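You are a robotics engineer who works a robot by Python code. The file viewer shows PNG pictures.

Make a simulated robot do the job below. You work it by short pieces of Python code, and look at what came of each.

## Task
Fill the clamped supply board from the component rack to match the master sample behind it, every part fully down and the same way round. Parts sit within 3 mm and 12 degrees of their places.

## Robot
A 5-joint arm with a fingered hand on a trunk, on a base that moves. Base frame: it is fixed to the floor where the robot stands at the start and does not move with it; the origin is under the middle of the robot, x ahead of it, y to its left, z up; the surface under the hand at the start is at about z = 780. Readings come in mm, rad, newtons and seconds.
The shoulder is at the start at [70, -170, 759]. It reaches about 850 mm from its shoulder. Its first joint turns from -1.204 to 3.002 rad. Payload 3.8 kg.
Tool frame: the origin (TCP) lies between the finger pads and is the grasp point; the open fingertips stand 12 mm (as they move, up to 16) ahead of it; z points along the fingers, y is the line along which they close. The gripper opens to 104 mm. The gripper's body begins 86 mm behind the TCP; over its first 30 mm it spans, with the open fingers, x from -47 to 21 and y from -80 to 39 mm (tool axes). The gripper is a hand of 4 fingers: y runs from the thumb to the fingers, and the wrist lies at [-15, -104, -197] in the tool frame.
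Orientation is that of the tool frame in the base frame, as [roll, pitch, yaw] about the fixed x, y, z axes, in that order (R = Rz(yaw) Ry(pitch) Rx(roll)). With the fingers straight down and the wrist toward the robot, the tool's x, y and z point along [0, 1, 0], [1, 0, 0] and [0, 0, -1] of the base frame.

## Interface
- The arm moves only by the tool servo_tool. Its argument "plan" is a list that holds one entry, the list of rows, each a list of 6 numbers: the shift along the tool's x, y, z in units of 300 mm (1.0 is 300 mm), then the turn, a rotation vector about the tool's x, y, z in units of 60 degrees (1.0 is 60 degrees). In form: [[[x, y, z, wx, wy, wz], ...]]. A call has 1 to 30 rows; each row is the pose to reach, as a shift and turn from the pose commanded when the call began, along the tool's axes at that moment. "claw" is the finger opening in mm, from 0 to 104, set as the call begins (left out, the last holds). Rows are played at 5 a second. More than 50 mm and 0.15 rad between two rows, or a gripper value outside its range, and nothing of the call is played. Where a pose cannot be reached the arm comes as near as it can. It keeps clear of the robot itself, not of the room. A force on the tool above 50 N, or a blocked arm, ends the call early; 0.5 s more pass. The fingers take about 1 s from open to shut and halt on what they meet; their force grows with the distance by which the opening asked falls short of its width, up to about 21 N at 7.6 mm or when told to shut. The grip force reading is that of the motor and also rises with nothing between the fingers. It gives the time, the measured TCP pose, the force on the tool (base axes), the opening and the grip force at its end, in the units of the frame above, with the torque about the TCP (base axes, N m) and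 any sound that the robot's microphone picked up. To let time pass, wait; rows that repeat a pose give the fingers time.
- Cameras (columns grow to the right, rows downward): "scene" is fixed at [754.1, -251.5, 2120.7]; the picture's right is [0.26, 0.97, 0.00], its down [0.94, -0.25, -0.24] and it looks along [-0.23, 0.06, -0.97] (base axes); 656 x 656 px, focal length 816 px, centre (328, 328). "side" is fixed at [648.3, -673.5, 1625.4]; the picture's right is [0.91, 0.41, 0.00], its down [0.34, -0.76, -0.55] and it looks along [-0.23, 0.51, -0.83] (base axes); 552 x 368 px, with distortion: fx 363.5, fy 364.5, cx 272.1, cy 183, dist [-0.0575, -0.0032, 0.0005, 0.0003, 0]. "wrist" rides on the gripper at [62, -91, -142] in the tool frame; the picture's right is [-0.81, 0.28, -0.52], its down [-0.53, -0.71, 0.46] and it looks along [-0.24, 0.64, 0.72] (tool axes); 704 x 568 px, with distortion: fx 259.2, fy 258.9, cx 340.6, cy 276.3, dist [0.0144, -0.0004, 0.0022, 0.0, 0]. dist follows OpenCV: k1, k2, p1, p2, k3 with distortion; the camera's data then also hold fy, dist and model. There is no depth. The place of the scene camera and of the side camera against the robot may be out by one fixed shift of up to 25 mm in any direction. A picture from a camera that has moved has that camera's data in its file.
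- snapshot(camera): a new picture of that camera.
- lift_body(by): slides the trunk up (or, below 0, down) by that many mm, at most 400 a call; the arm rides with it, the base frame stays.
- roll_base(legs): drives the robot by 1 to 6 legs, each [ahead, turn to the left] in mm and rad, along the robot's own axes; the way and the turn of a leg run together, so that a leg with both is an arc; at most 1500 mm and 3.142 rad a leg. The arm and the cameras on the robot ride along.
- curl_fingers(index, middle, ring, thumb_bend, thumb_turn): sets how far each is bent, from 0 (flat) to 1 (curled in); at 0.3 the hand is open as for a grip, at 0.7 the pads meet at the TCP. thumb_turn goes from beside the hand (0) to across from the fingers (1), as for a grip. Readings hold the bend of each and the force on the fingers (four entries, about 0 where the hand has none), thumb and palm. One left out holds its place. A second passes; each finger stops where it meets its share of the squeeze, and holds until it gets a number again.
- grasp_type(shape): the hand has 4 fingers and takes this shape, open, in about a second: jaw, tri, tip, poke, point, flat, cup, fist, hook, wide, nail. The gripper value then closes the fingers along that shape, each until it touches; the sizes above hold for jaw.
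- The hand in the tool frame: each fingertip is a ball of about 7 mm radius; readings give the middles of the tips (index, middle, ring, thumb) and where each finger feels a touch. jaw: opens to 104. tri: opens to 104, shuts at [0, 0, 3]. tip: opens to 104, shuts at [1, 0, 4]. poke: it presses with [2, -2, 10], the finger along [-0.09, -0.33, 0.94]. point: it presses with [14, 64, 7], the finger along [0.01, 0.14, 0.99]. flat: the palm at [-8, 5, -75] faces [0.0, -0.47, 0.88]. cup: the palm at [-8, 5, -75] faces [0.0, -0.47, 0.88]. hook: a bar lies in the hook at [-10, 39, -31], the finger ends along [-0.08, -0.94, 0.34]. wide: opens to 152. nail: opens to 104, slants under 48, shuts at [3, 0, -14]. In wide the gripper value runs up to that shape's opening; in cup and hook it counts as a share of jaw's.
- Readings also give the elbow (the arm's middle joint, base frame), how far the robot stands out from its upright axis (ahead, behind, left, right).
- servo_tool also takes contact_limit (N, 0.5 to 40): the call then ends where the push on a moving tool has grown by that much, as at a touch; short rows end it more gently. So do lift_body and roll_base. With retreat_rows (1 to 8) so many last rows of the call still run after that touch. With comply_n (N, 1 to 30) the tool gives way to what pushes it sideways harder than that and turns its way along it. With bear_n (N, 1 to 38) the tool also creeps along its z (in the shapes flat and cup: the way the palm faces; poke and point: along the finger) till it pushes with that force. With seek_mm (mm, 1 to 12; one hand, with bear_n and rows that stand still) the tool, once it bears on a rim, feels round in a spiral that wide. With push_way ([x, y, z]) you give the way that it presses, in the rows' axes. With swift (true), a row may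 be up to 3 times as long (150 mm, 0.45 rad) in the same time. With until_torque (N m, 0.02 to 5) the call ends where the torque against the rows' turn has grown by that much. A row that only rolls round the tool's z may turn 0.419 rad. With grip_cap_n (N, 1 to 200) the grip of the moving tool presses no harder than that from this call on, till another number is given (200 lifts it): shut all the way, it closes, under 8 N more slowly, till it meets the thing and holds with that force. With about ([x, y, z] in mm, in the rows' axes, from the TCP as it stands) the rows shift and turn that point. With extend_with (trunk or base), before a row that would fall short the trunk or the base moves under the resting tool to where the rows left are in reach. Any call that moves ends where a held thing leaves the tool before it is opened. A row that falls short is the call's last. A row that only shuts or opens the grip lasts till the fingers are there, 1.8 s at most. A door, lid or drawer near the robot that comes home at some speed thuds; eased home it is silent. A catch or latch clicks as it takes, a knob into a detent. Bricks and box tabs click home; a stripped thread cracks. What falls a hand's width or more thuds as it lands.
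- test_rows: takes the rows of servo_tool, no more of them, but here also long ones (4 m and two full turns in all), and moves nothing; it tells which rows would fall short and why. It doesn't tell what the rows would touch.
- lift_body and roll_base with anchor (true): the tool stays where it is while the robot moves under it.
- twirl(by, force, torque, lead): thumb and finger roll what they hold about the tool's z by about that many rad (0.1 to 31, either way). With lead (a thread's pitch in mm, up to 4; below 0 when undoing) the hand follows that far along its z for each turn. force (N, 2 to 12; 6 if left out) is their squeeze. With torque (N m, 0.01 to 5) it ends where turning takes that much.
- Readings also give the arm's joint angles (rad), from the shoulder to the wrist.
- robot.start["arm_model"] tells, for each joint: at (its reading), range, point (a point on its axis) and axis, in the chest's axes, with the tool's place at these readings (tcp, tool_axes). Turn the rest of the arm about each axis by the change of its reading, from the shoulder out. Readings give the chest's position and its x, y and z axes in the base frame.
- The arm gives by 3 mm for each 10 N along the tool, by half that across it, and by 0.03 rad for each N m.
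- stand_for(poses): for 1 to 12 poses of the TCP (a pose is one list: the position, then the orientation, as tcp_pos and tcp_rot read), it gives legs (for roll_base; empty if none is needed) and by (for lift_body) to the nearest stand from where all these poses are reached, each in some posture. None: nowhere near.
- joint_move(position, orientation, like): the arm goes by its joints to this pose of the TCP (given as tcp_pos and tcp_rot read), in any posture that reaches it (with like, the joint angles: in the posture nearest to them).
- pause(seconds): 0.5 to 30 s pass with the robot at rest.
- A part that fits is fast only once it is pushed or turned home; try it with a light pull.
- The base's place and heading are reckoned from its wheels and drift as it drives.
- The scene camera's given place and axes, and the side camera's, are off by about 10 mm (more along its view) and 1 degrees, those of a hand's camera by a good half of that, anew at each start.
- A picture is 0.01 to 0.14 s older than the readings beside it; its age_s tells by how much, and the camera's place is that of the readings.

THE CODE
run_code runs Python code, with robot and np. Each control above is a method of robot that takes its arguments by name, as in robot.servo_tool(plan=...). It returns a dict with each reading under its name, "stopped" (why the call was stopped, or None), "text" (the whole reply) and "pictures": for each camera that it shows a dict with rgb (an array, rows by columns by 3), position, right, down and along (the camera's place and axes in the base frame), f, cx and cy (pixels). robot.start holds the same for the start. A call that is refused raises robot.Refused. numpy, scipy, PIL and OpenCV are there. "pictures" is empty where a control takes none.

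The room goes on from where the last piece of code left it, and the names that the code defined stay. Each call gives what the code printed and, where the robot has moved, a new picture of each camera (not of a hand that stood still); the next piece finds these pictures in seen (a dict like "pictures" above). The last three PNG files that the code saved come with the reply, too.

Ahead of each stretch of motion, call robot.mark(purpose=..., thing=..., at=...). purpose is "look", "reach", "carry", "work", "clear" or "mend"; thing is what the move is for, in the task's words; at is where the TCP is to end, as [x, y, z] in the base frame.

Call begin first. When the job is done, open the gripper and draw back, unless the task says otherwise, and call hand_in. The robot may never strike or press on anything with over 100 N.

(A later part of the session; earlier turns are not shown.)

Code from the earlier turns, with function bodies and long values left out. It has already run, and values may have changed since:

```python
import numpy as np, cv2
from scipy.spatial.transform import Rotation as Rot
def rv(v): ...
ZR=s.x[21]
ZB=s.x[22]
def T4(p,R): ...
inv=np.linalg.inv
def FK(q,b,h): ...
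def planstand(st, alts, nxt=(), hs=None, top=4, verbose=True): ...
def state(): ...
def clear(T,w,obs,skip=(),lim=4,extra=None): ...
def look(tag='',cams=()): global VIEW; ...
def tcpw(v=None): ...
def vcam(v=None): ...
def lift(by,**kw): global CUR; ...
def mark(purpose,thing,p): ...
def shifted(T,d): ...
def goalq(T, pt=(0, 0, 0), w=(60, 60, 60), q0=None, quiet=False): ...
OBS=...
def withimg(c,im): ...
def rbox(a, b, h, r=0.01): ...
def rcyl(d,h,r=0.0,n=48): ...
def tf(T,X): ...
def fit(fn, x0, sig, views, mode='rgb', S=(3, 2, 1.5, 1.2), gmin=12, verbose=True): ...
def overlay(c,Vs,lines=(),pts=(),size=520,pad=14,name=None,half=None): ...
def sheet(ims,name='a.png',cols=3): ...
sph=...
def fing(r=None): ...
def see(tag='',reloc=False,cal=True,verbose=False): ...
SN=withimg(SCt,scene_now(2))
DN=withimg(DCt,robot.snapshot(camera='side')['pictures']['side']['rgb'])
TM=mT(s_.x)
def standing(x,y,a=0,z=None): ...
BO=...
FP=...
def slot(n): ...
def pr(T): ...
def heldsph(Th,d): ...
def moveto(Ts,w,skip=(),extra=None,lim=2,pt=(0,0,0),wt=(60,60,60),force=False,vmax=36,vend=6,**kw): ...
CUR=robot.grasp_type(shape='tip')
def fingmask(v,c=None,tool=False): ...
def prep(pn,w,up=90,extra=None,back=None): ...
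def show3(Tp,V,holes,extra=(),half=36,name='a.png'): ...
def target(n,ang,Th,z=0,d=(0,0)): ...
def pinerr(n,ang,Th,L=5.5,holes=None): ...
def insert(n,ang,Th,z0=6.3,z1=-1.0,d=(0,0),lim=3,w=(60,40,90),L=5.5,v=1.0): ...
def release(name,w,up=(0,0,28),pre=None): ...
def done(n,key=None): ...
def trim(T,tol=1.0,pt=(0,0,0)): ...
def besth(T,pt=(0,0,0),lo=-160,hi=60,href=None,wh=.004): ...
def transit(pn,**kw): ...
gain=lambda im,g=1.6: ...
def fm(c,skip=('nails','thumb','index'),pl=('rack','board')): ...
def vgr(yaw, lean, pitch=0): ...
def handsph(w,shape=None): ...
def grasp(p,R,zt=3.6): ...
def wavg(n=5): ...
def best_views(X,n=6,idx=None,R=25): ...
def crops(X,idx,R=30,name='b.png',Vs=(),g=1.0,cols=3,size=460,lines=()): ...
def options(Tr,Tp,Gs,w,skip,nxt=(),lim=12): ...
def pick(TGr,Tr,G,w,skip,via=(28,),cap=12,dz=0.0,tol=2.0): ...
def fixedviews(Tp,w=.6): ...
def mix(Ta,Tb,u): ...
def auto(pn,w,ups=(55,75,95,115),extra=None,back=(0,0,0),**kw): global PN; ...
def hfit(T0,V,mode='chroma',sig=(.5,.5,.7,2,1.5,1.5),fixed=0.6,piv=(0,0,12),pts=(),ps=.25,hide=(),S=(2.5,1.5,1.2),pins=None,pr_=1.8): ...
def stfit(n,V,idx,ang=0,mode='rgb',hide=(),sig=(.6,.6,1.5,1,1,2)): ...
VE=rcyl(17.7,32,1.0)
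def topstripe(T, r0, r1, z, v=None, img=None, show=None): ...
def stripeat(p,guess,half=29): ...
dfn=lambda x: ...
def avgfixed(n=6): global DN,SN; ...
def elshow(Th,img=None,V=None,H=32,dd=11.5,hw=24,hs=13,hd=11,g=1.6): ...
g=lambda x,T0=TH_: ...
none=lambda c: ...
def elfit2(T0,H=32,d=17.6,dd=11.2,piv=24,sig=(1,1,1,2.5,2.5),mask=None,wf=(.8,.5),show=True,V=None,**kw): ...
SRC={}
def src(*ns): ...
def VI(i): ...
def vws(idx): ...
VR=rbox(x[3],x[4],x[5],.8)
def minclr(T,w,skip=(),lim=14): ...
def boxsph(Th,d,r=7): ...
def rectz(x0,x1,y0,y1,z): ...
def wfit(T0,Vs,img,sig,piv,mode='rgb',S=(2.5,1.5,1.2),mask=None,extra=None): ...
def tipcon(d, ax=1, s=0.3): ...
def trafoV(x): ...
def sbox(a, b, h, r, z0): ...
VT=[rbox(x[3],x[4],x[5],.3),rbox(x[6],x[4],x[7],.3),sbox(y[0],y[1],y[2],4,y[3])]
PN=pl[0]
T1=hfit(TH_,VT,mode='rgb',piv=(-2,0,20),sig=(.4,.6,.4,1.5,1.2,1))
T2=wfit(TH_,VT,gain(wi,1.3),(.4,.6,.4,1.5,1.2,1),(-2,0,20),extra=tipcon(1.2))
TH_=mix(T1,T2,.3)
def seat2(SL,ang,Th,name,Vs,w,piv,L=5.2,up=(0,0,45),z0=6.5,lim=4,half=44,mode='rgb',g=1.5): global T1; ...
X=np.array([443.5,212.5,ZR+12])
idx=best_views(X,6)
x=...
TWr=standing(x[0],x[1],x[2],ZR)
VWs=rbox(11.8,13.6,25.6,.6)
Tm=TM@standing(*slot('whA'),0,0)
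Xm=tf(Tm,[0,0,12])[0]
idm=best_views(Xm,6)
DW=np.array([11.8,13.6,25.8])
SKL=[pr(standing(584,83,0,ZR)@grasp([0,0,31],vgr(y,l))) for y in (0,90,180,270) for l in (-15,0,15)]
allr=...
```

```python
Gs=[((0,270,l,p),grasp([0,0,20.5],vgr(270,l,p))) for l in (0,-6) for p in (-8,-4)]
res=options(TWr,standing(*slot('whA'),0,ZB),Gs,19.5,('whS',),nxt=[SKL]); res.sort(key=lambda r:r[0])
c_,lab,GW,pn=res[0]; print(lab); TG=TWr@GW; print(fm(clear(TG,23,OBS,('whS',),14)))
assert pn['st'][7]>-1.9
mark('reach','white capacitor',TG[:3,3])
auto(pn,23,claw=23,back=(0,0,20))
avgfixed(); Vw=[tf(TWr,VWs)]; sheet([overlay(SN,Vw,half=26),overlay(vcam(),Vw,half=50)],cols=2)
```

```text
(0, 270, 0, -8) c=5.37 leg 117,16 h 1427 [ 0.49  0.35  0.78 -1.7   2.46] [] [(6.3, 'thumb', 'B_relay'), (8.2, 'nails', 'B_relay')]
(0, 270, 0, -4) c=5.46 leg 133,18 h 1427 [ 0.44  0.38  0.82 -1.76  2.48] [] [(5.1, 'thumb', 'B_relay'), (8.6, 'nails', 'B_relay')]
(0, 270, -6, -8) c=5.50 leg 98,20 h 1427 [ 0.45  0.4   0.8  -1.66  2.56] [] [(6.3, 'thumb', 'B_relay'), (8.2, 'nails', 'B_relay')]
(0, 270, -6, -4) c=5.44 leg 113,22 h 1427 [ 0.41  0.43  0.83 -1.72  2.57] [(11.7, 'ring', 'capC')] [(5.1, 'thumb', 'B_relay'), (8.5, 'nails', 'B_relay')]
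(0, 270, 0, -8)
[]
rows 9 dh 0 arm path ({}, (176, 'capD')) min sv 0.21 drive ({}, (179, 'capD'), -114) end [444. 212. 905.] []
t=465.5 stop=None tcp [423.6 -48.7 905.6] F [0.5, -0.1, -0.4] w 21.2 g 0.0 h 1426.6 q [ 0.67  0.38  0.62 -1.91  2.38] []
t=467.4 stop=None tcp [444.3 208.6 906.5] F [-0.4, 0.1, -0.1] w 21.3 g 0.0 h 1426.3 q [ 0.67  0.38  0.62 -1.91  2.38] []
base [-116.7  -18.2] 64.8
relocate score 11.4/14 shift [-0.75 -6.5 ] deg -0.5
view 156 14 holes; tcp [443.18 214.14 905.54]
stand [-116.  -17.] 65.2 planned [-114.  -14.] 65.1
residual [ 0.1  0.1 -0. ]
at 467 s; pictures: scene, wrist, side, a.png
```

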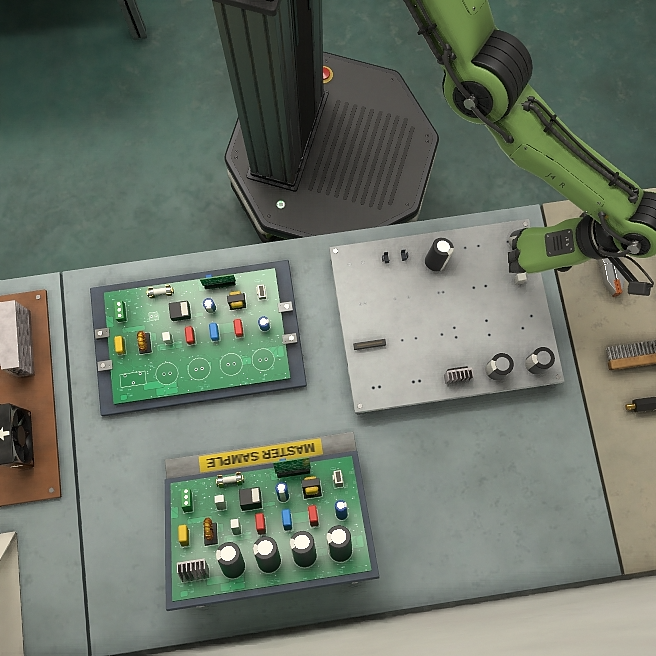

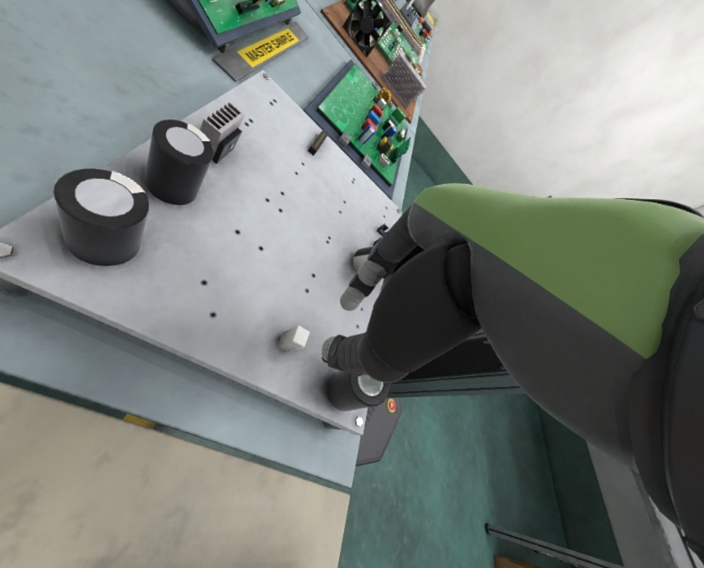

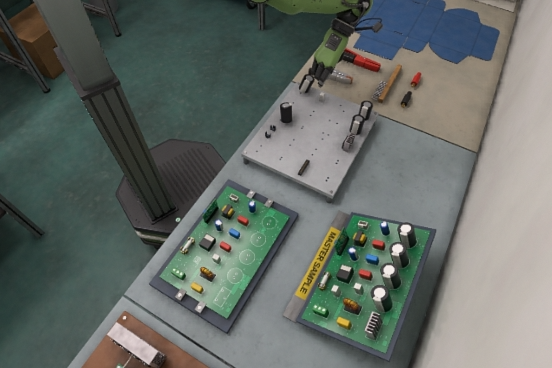

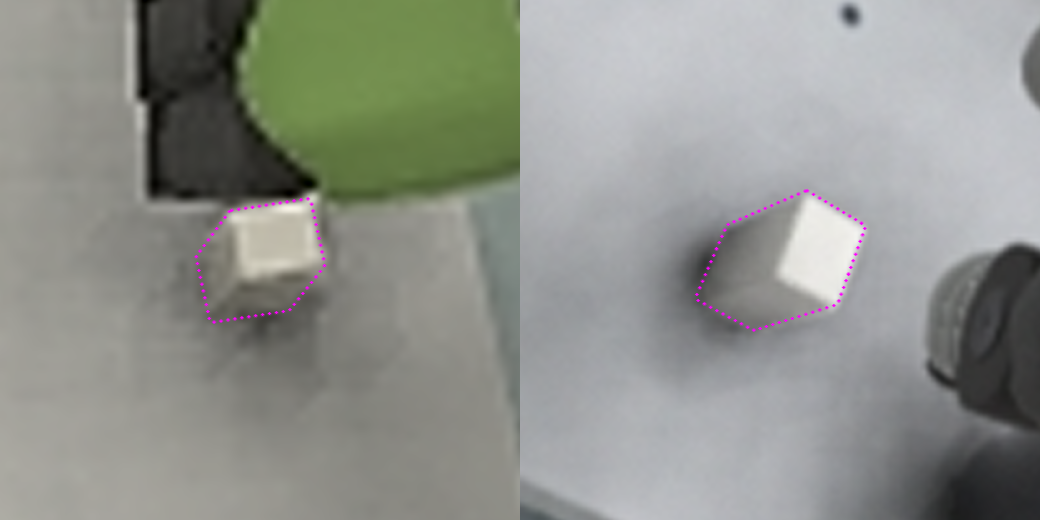

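```python
print(OBS['capC'],OBS['capD'],OBS['capA'])
VC=rcyl(35,50,1.5)
def tilted(x): return T4([x[0],x[1],ZR+x[2]],rv(np.radians([x[3],x[4],0])))
xa=fit(lambda x:[tf(tilted([x[0],x[1],0,x[2],x[3]]),rcyl(x[4],x[5],1.5))],[584,213,0,0,35,50],[2,2,2,2,2,2],vws([148,149,151,156,95]),S=(4,3,2,1.5))
VC=rcyl(xa[4],xa[5],1.5)
def init(n):
    T=OBS[n][1]; r=np.degrees(Rot.align_vectors([T[:3,2]],[[0,0,1]])[0].as_rotvec()); return [T[0,3],T[1,3],T[2,3]-ZR,r[0],r[1]]
iC=[141,143,148,151,111,109,136]; iD=[141,143,134,111,109,101,73,65]
xC=fit(lambda x:[tf(tilted(x),VC)],init('capC'),[5,5,4,8,8],vws(iC),S=(8,5,3,2,1.5))
xD=fit(lambda x:[tf(tilted(x),VC)],init('capD'),[5,5,4,8,8],vws(iD),S=(8,5,3,2,1.5))
crops(tf(tilted(xC),[0,0,25])[0],iC[:6],R=42,Vs=[tf(tilted(xC),VC)],g=1.4,name='a.png')
crops(tf(tilted(xD),[0,0,25])[0],iD[:6],R=42,Vs=[tf(tilted(xD),VC)],g=1.4,name='b.png')
```

```text
('c', array([[  1.   ,  -0.   ,   0.   , 380.   ],
       [  0.   ,   1.   ,   0.   , 226.   ],
       [  0.   ,   0.   ,   1.   , 826.782],
       [  0.   ,   0.   ,   0.   ,   1.   ]]), array([44., 44., 57.])) ('c', array([[  1.   ,  -0.   ,   0.   , 383.   ],
       [  0.   ,   1.   ,   0.   ,  87.   ],
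       [  0.   ,   0.   ,   1.   , 826.782],
       [  0.   ,   0.   ,   0.   ,   1.   ]]), array([44., 44., 57.])) ('c', array([[  1.   ,  -0.   ,   0.   , 584.   ],
       [  0.   ,   1.   ,   0.   , 213.   ],
       [  0.   ,   0.   ,   1.   , 826.782],
       [  0.   ,   0.   ,   0.   ,   1.   ]]), array([35., 35., 50.]))
fit [583.68 214.05   1.09   0.12  34.57  50.44] +- [0.03 0.04 0.09 0.05 0.03 0.05] n 1124 med 0.17
fit [376.46 227.57   3.19   2.57   7.84] +- [0.06 0.06 0.04 0.14 0.13] n 820 med 0.29
fit [393.78  80.67   4.79 -12.14 -12.57] +- [0.03 0.02 0.02 0.05 0.05] n 1636 med 0.17
at 467 s; pictures: a.png, b.png
```

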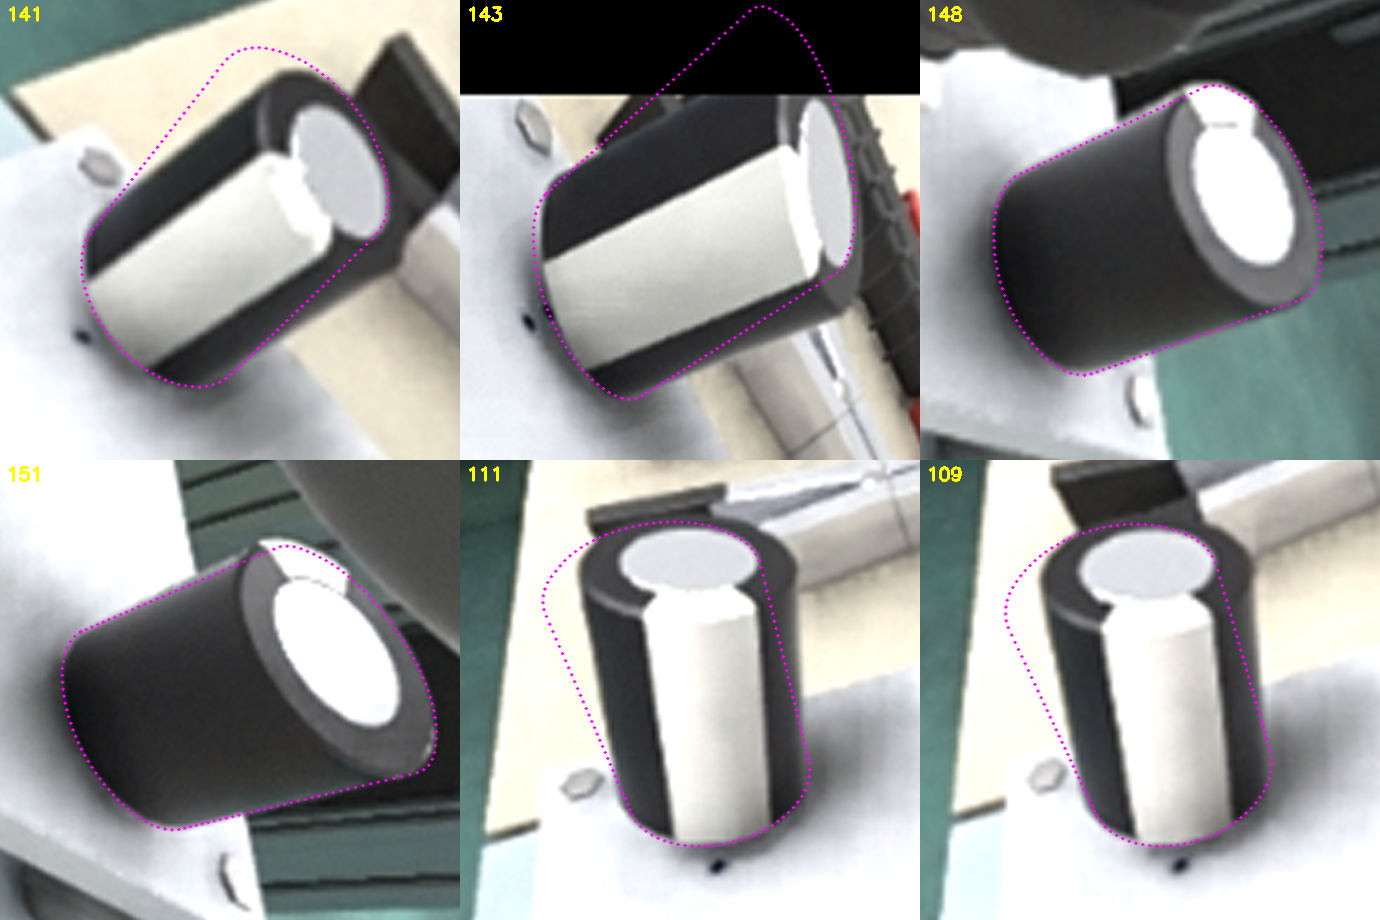

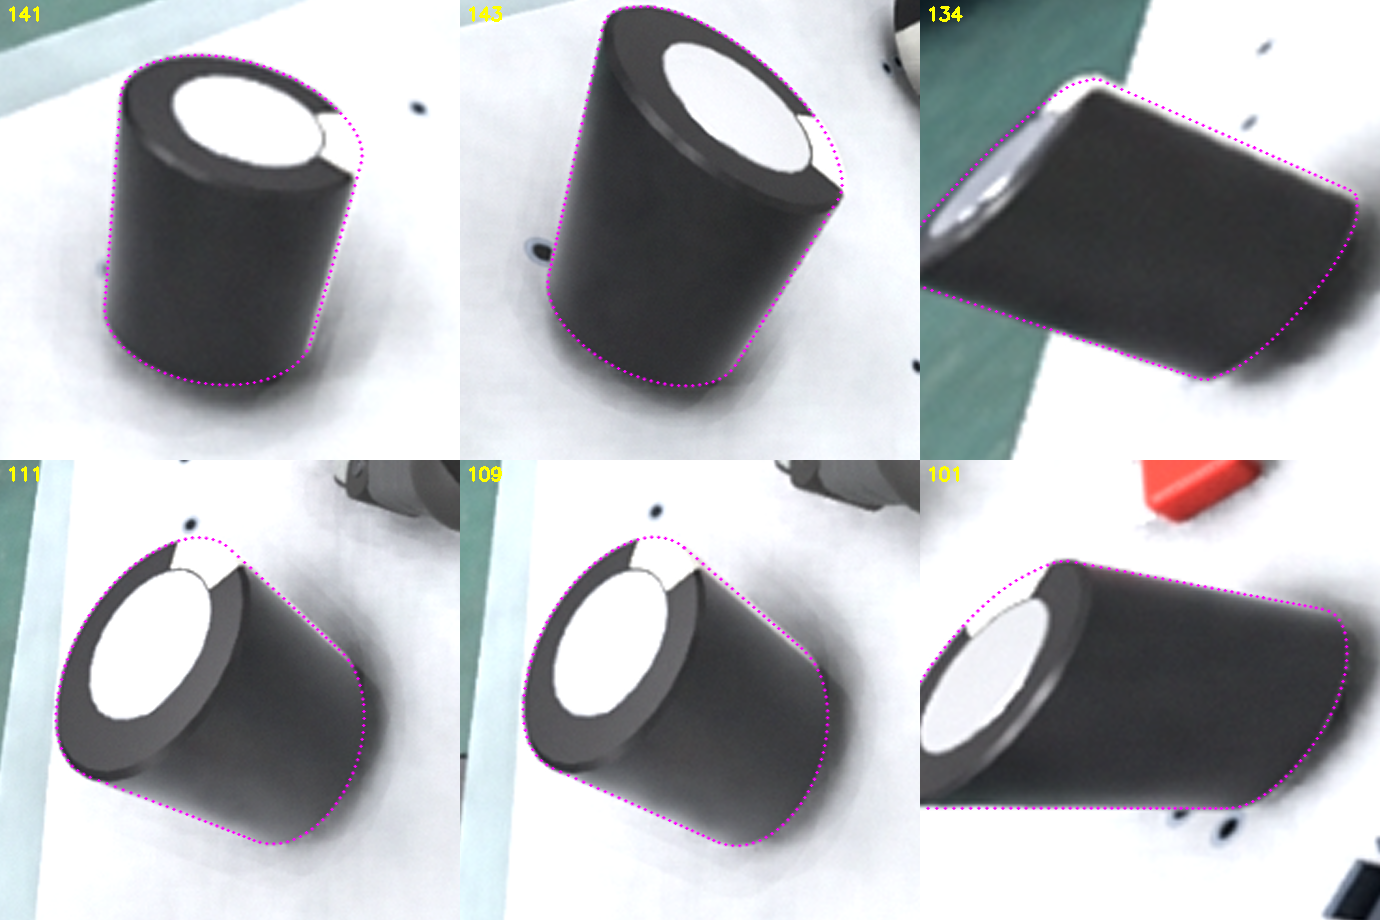

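```python
xC=fit(lambda x:[tf(tilted(x),VC)],[376.5,226,4.8,3,17],[5,5,2,8,8],vws(iC),S=(8,5,3,2,1.5))
crops(tf(tilted(xC),[0,0,25])[0],iC[:6],R=42,Vs=[tf(tilted(xC),VC)],g=1.4,name='a.png')
OBS['capC']=('c',tilted(xC),np.array([35,35,50.5])); OBS['capD']=('c',tilted(xD),np.array([35,35,50.5]))
for z in (40,25,12,0): print(z,fm(clear(shifted(TG,[0,0,z]),22,OBS,('whS',),20)))
print(CUR.get('fingertips',None), VIEW['tips'].round(1))
hs=handsph(21); Tw=tcpw()
sheet([overlay(c_,[tf(Tw,s_[:3]+s_[3]*sph) for k in ('ring','middle') for s_ in hs[k]],half=h_) for c_,h_ in ((SN,36),(DN,26))],name='b.png',cols=2)
```

```text
fit [375.28 226.88   4.38  -0.92  16.44] +- [0.04 0.05 0.03 0.14 0.07] n 1002 med 0.18
40 []
25 []
12 []
0 []
[[-0.3, 19.3, 4.3], [-9.4, -3.8, -48.6], [-24.7, -6.6, -54.3], [0.0, -20.1, 2.6]] [[ -0.3  19.3   4.3]
 [ -9.4  -3.8 -48.6]
 [-24.7  -6.6 -54.3]
 [  0.  -20.1   2.6]]
at 467 s; pictures: a.png, b.png
```

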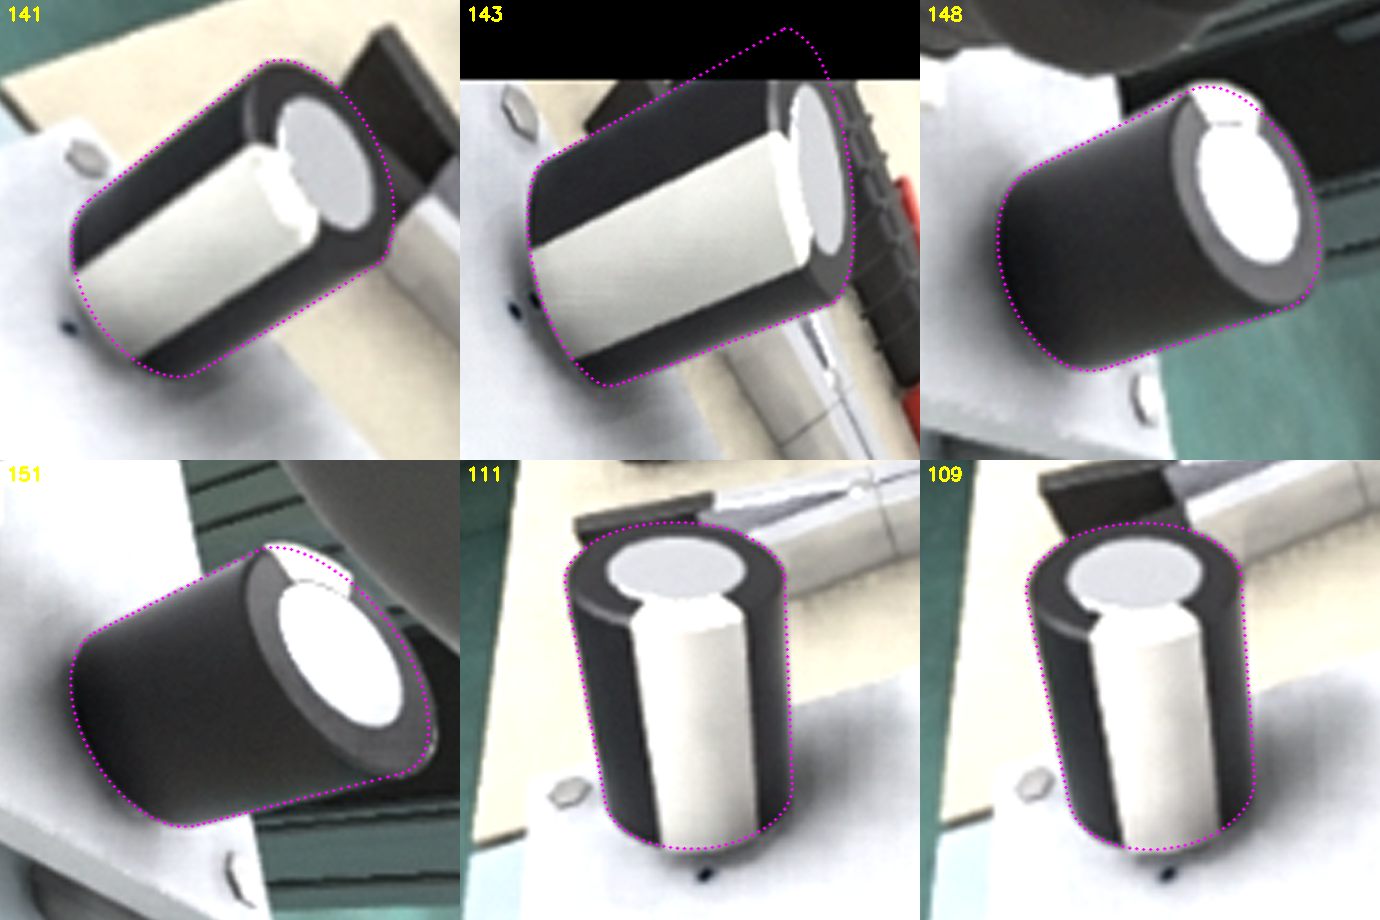

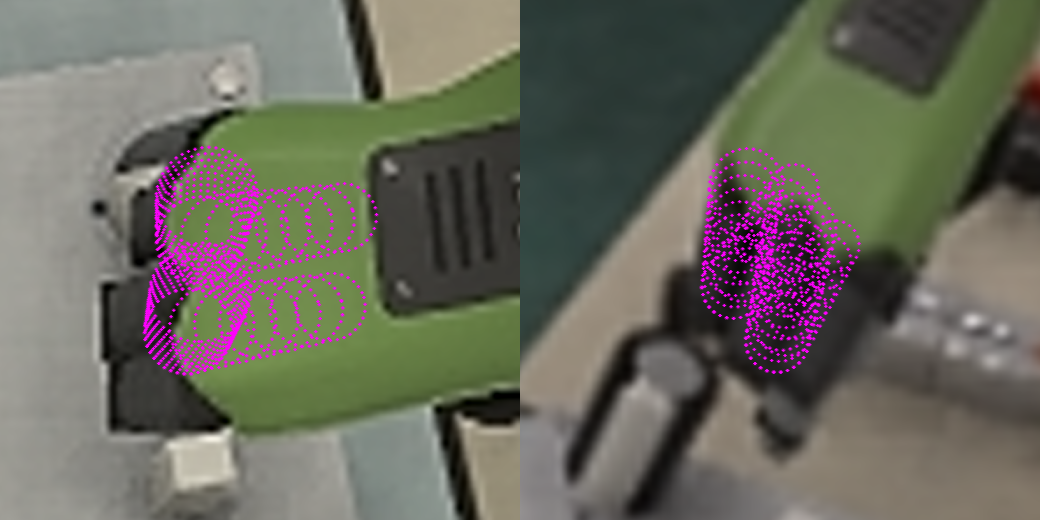

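```python
pick(TG,TWr,GW,21.5,skip=('whS',),via=(30,14))
TH_=inv(tcpw())@TWr; avgfixed(); wi=wavg(4)
T1=wfit(TH_,[VWs],wi,(.6,1,.6,2,2,2),(0,0,20),extra=tipcon(.55,s=.4))
print(tf(inv(TH_),VIEW['tips'][[0,3]]).round(2))
show3(tcpw()@T1,VWs,FP['whA'][0],half=30)
```

```text
near {}
goal err [ 0.  0. -0.] deg [-0. -0.  0.] q [ 0.5   0.36  0.77 -1.7   2.46]
t=470.7 stop=None tcp [442.6 211.2 850.8] F [-0.7, -0.6, 0.6] w 21.3 g 0.1 h 1426.0 q [ 0.49  0.36  0.78 -1.71  2.46] []
  ff [0.0, 0.1, 0.1, 0.0, 0.1, 0.0] tips [-0.3, 19.3, 4.3] [0.0, -20.1, 2.6] touch None meanF None
view 157 12 holes; tcp [443.25 212.38 851.25]
grasp off [-0.46  0.37  0.69] [-0.1 -0.2  0.1]
t=472.4 stop=None tcp [442.9 211.3 850.6] F [-0.1, -1.3, 0.0] w 10.5 g 11.5 h 1426.0 q [ 0.49  0.36  0.78 -1.71  2.46] []
  ff [11.0, 0.1, 0.1, 0.0, 10.2, 0.0] tips [2.2, 11.0, 3.3] [0.0, -12.5, 2.8] touch [[2.2, 6.8, 3.8], None, None, [1.5, -7.2, 2.4]] meanF [-0.09, -0.37, 0.17]
view 158 12 holes; tcp [443.58 211.96 851.13]
tips [[445.9, 201.5, 19.9], [443.4, 224.7, 23.6]]
fit [ 0.64 -0.3   0.37  2.81  1.37  5.05] +- [0.2  0.24 0.46 0.8  0.49 1.23] n 263 med 0.05
[[  2.1  -11.    19.86]
 [ -0.14  12.2   23.57]]
at 472 s; pictures: scene, wrist, side, a.png
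```

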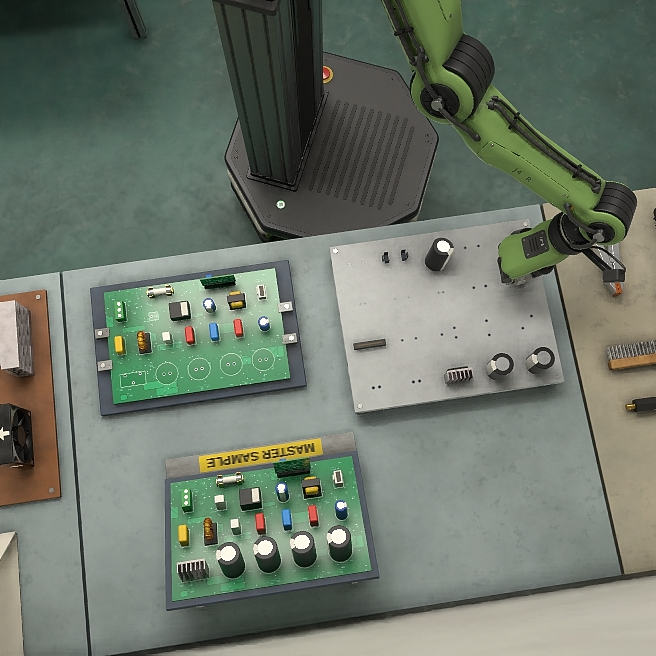

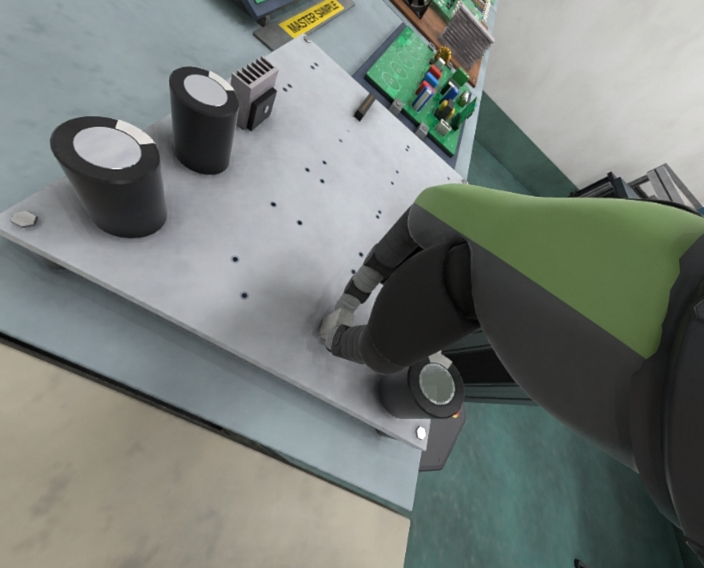

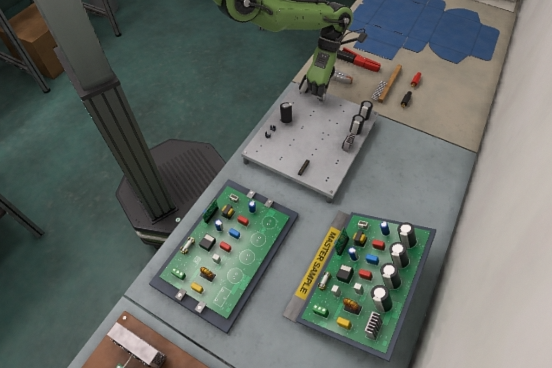

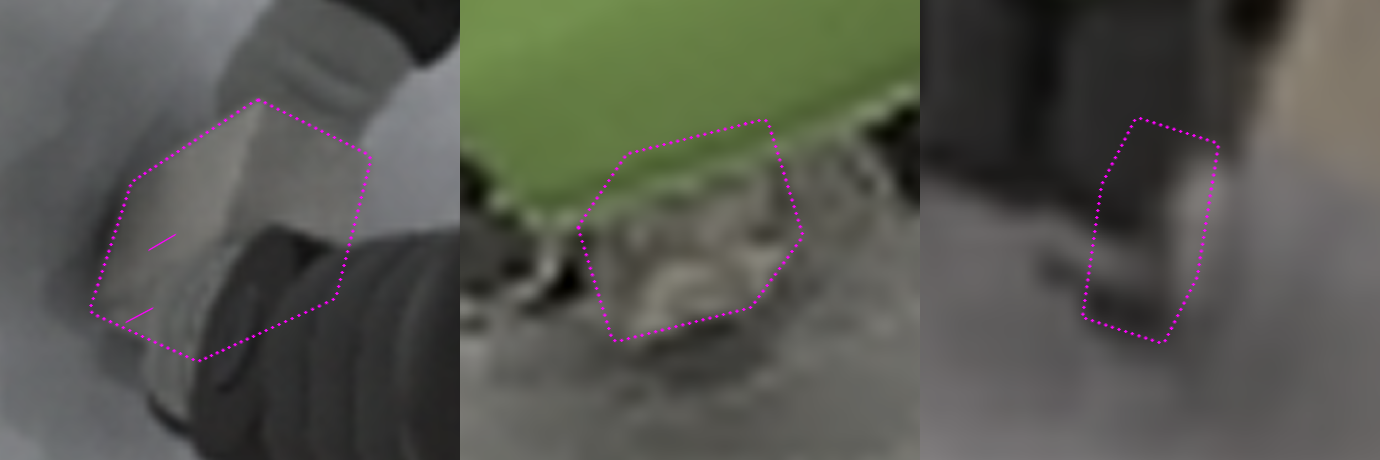

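```python
TH_=T1; OBS.pop('whS',None); HS_=heldsph(TH_,(13.6,13.6,26))
Tt=target('whA',0,TH_,0); print(fm(clear(Tt,19.5,OBS,lim=9)))
pl=planstand(state(),[pr(Tt)],[SKL],top=3)
def carry(pn,w,extra,name,tries=((45,65),(45,85),(25,85),(25,105),(25,125))):
    global PN
    st=state(); F0=FK(st[4:],st[:3],st[3])[:3,3]
    for bk,up in tries:
        if prep(pn,w,up=up,extra=extra,back=[0,0,bk]):
            P=np.array([FK(q,st[:3],st[3])[:3,3]-F0 for q in pn['Qr']]); P=np.r_[[[0,0,0]],P]
            k=np.argmax(P[:,2]>6); dev=np.linalg.norm((P[k-1]+(P[k]-P[k-1])*(6-P[k-1,2])/(P[k,2]-P[k-1,2]))[:2]) if pn['dh']<8 else 0; print('sideways at 6 mm',round(dev,2))
            if dev<.8: break
    else: raise Exception('no carry')
    mark('carry',name,pn['T'][:3,3]); PN=pn; transit(pn); trim(pn['T']); fing()
carry(pl[0],11,HS_,'white capacitor')
avgfixed(); wi=wavg(4); T1=wfit(TH_,[VWs],wi,(.6,1,.6,2.5,2.5,3),(0,0,20),extra=tipcon(.55,s=.4)); show3(tcpw()@T1,VWs,FP['whA'][0],half=30)
```

```text
[(5.3, 'thumb', 'B_relay'), (8.0, 'nails', 'B_relay')]
c=3.09 alt0 leg -0,-46.5 base -115,-15,19 h 1426 q [ 0.16  0.55  1.   -1.33  1.86] k 1.9 kz 1.2 e 0.00 detour 2
c=3.78 alt0 leg -0,-49.3 base -115,-15,16 h 1386 q [ 0.16  0.55  1.18 -1.48  1.82] k 1.8 kz 1.0 e 0.00 detour 0
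c=3.82 alt0 leg -114,-36.1 base -191,-97,29 h 1426 q [ 0.3   0.56  0.76 -1.31  1.94] k 2.2 kz 1.4 e 0.00 detour 2
rows 10 dh 0 arm path ({}, (166, 'capC')) min sv 0.25 drive ({}, (161, 'capD'), -115) end [ 408. -393.  890.] []
sideways at 6 mm 0.6
t=474.9 stop=None tcp [518.9 106.6 888.7] F [-0.6, 0.5, -0.7] w 10.3 g 12.3 h 1426.1 q [ 0.1   0.61  1.27 -1.59  1.86] []
t=477.6 stop=None tcp [ 421.2 -373.5  888.2] F [0.2, -1.1, 0.1] w 10.4 g 12.0 h 1426.0 q [ 0.11  0.61  1.27 -1.58  1.86] []
base [-114.8  -15. ] 20.93
relocate score 8.7/11 shift [ 8.75 15.75] deg 1.5
view 159 39 holes; tcp [ 412.15 -387.9   888.84]
stand [-115.  -15.] 19.4 planned [-115.  -15.] 18.7
residual [-0.6  0.  -0. ]
  ff [11.0, 0.0, 0.1, 0.0, 11.0, 0.0] tips [2.2, 11.0, 3.3] [2.6, -12.2, 3.0] touch [[2.2, 6.6, 3.7], None, None, [1.8, -7.6, 1.8]] meanF None
fit [ 1.2  -0.13  0.22  2.33 -2.14 -3.31] +- [0.21 0.25 0.47 0.79 0.62 1.26] n 262 med 0.05
at 478 s; pictures: scene, wrist, side, a.png
```

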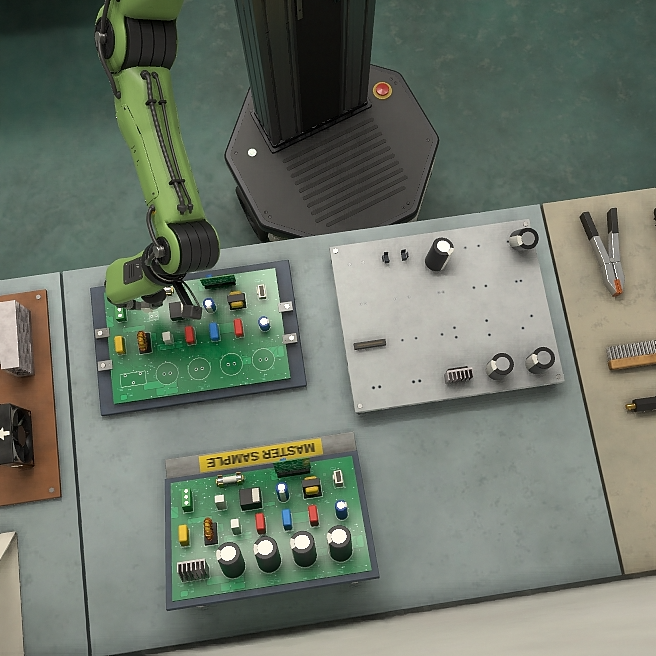

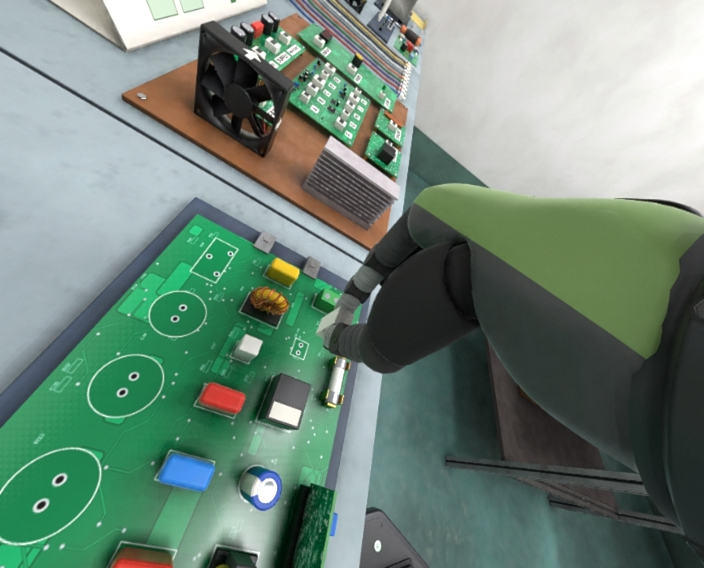

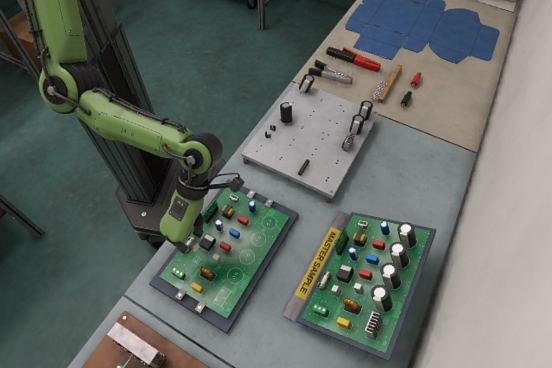

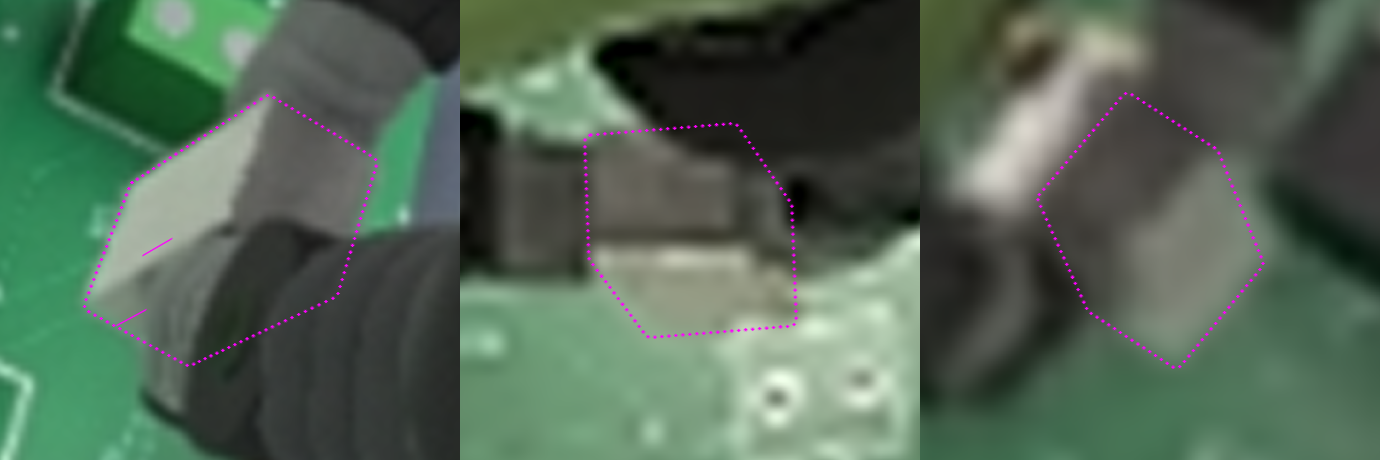

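```python
exec(SRC['fit'].replace('def fit(','def fitn(').replace("mm=occl(c,[W_ for j,W_ in enumerate(Vs) if j!=k],m,1) if len(Vs)>1 else m","mm=m"))
def facex(d,s=1): return np.array([[s*d[0]/2,a*d[1]/2,z] for a,z in ((-1,0),(1,0),(1,d[2]),(-1,d[2]))])
def facez(d): return rectz(-d[0]/2,d[0]/2,-d[1]/2,d[1]/2,d[2])
def nfit(T0,Vs,sig,piv,wf=(.6,.3),extra=None,mode='rgb',S=(2.5,1.5,1.2),g_=1.3,gmin=10):
    avgfixed(); wi=wavg(4); Pv=T4(piv,np.eye(3)); g=lambda x:T0@Pv@T4(x[:3],rv(np.radians(x[3:])))@inv(Pv); Tw=tcpw()
    S0,D0=SN,DN; fv=fixedviews(Tw@T0); vs=[(withimg(vcam(),gain(wi,g_)),fingmask(VIEW),1)]+[(c0,m,w) for c0,(c,m,_),w in zip((S0,D0),fv,wf) if w>0]
    x=fitn(lambda x:[tf(Tw@g(x),v) for v in Vs],np.zeros(6),sig,vs,mode=mode,S=S,gmin=gmin,extra=None if extra is None else (lambda x:extra(g(x)))); return g(x)
def showh(Th,Vs,holes=(),half=30,g=1.5,L=5):
    Tp=tcpw()@Th; Vw=[tf(Tp,v) for v in Vs]; Ls=[tf(Tp,[[x,y,0],[x,y,-L]]) for x,y in holes]
    sheet([overlay(withimg(vcam(),gain(wavg(3),g)),Vw,lines=Ls,half=half,size=520),overlay(withimg(SN,gain(SN['rgb'],1.3)),Vw,half=int(half*.45),size=520),overlay(withimg(DN,gain(DN['rgb'],1.6)),Vw,half=int(half*.36),size=520)])
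dw=np.array([11.5,13.4,25.6]); VWn=[VWs,facex(dw),facez(dw)]
T2=nfit(T1,VWn,(.6,1,.6,3,3,3),(0,0,20),extra=tipcon(.55,s=.4)); print(np.degrees(Rot.from_matrix((inv(T2)@inv(GW))[:3,:3]).as_rotvec()).round(1)); print(tf(inv(T2),VIEW['tips'][[0,3]]).round(2))
showh(T2,VWn,FP['whA'][0])
```

```text
fit [ 0.11 -0.01  0.83  1.41 -0.7  -2.36] +- [0.15 0.25 0.4  0.58 0.17 0.44] n 383 med 0.04
[-6.7  0.9  0.8]
[[  0.27 -10.68  19.7 ]
 [  0.38  12.51  20.51]]
at 478 s; pictures: a.png
```

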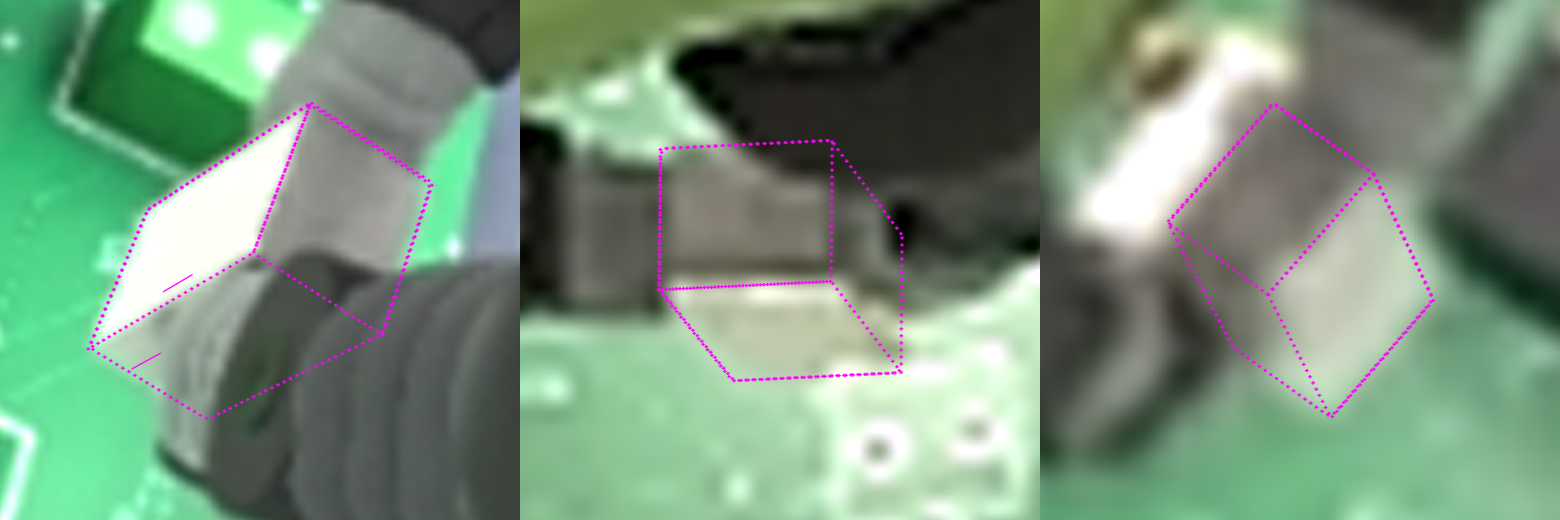

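```python
TH_=T2; PP=TH_[:3,3].copy(); HS_=heldsph(TH_,(13.6,13.6,26))
Tt=target('whA',0,TH_,0); print(fm(clear(Tt,18,OBS,lim=9))); goalq(Tt,pt=PP)
b=besth(Tt,pt=PP); print(b)
```

```text
[(4.4, 'thumb', 'B_relay')]
goal err [-0. -0.  0.] deg [ 3.4 -0.2  0.1] q [ 0.14  0.56  1.   -1.31  1.76]
trunk -48.0 residual [-0.  0. -0.] q [ 0.08  0.61  1.24 -1.5   1.78]
-48.0
at 478 s; pictures: none, as the robot has not moved
```

```python
Tn=shifted(tcpw(),[0,0,-46]); print(clear(Tn,11,OBS,lim=12,extra=HS_),(Tn@TH_)[:3,3]-[0,0,ZB])
assert not clear(Tn,11,OBS,lim=5,extra=HS_)
lift(-46)
moveto([target('whA',0,TH_,15),target('whA',0,TH_,8.5)],11,pt=PP,skip=('board',),extra=HS_,vmax=10,vend=4)
see('whA hover'); T1=nfit(TH_,VWn,(.4,.6,.5,1.5,1.5,1.5),(0,0,20),extra=tipcon(.8,s=.4)); pinerr('whA',0,T1,L=5); showh(T1,VWn,FP['whA'][0])
```

```text
[] [ 414.823 -388.439   19.215]
t=478.7 stop=None tcp [ 412.9 -387.2  844.1] F [-0.4, 0.2, -0.2] w 10.4 g 12.2 h 1382.8 q [ 0.11  0.6   1.26 -1.58  1.86] []
ori err [ 2.8 -0.2  0.1] near {}
t=480.8 stop=stopped in row 8: the force on the tool passed its limit at 52 N (the readings are from after the stop); the commanded pose is now the measured one tcp [ 422.4 -391.3  811.6] F [0.9, -2.6, 14.2] w 8.5 g 11.7 h 1382.2 q [ 0.14  0.58  1.11 -1.4   1.77] [('stops so far', '1, the hardest at 52 N'), ('stopped in row 8', 'the force on the tool passed its limit at 52 N (the readings are from after the stop); the commanded pose is now the measured one')]
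view 160 30 holes; tcp [ 422.   -393.1   811.08]
fit [-0.27  0.09  0.67 -1.01  2.1  -1.13] +- [0.17 0.31 0.42 1.17 0.58 0.94] n 307 med 0.04
pin tips vs holes [[14.89, 0.58, -16.84], [14.73, 0.58, -16.96]] tilt/yaw [ 1.   0.5 -1.2]
at 481 s; hardest force stop 52 N; pictures: scene, wrist, side, a.png
```

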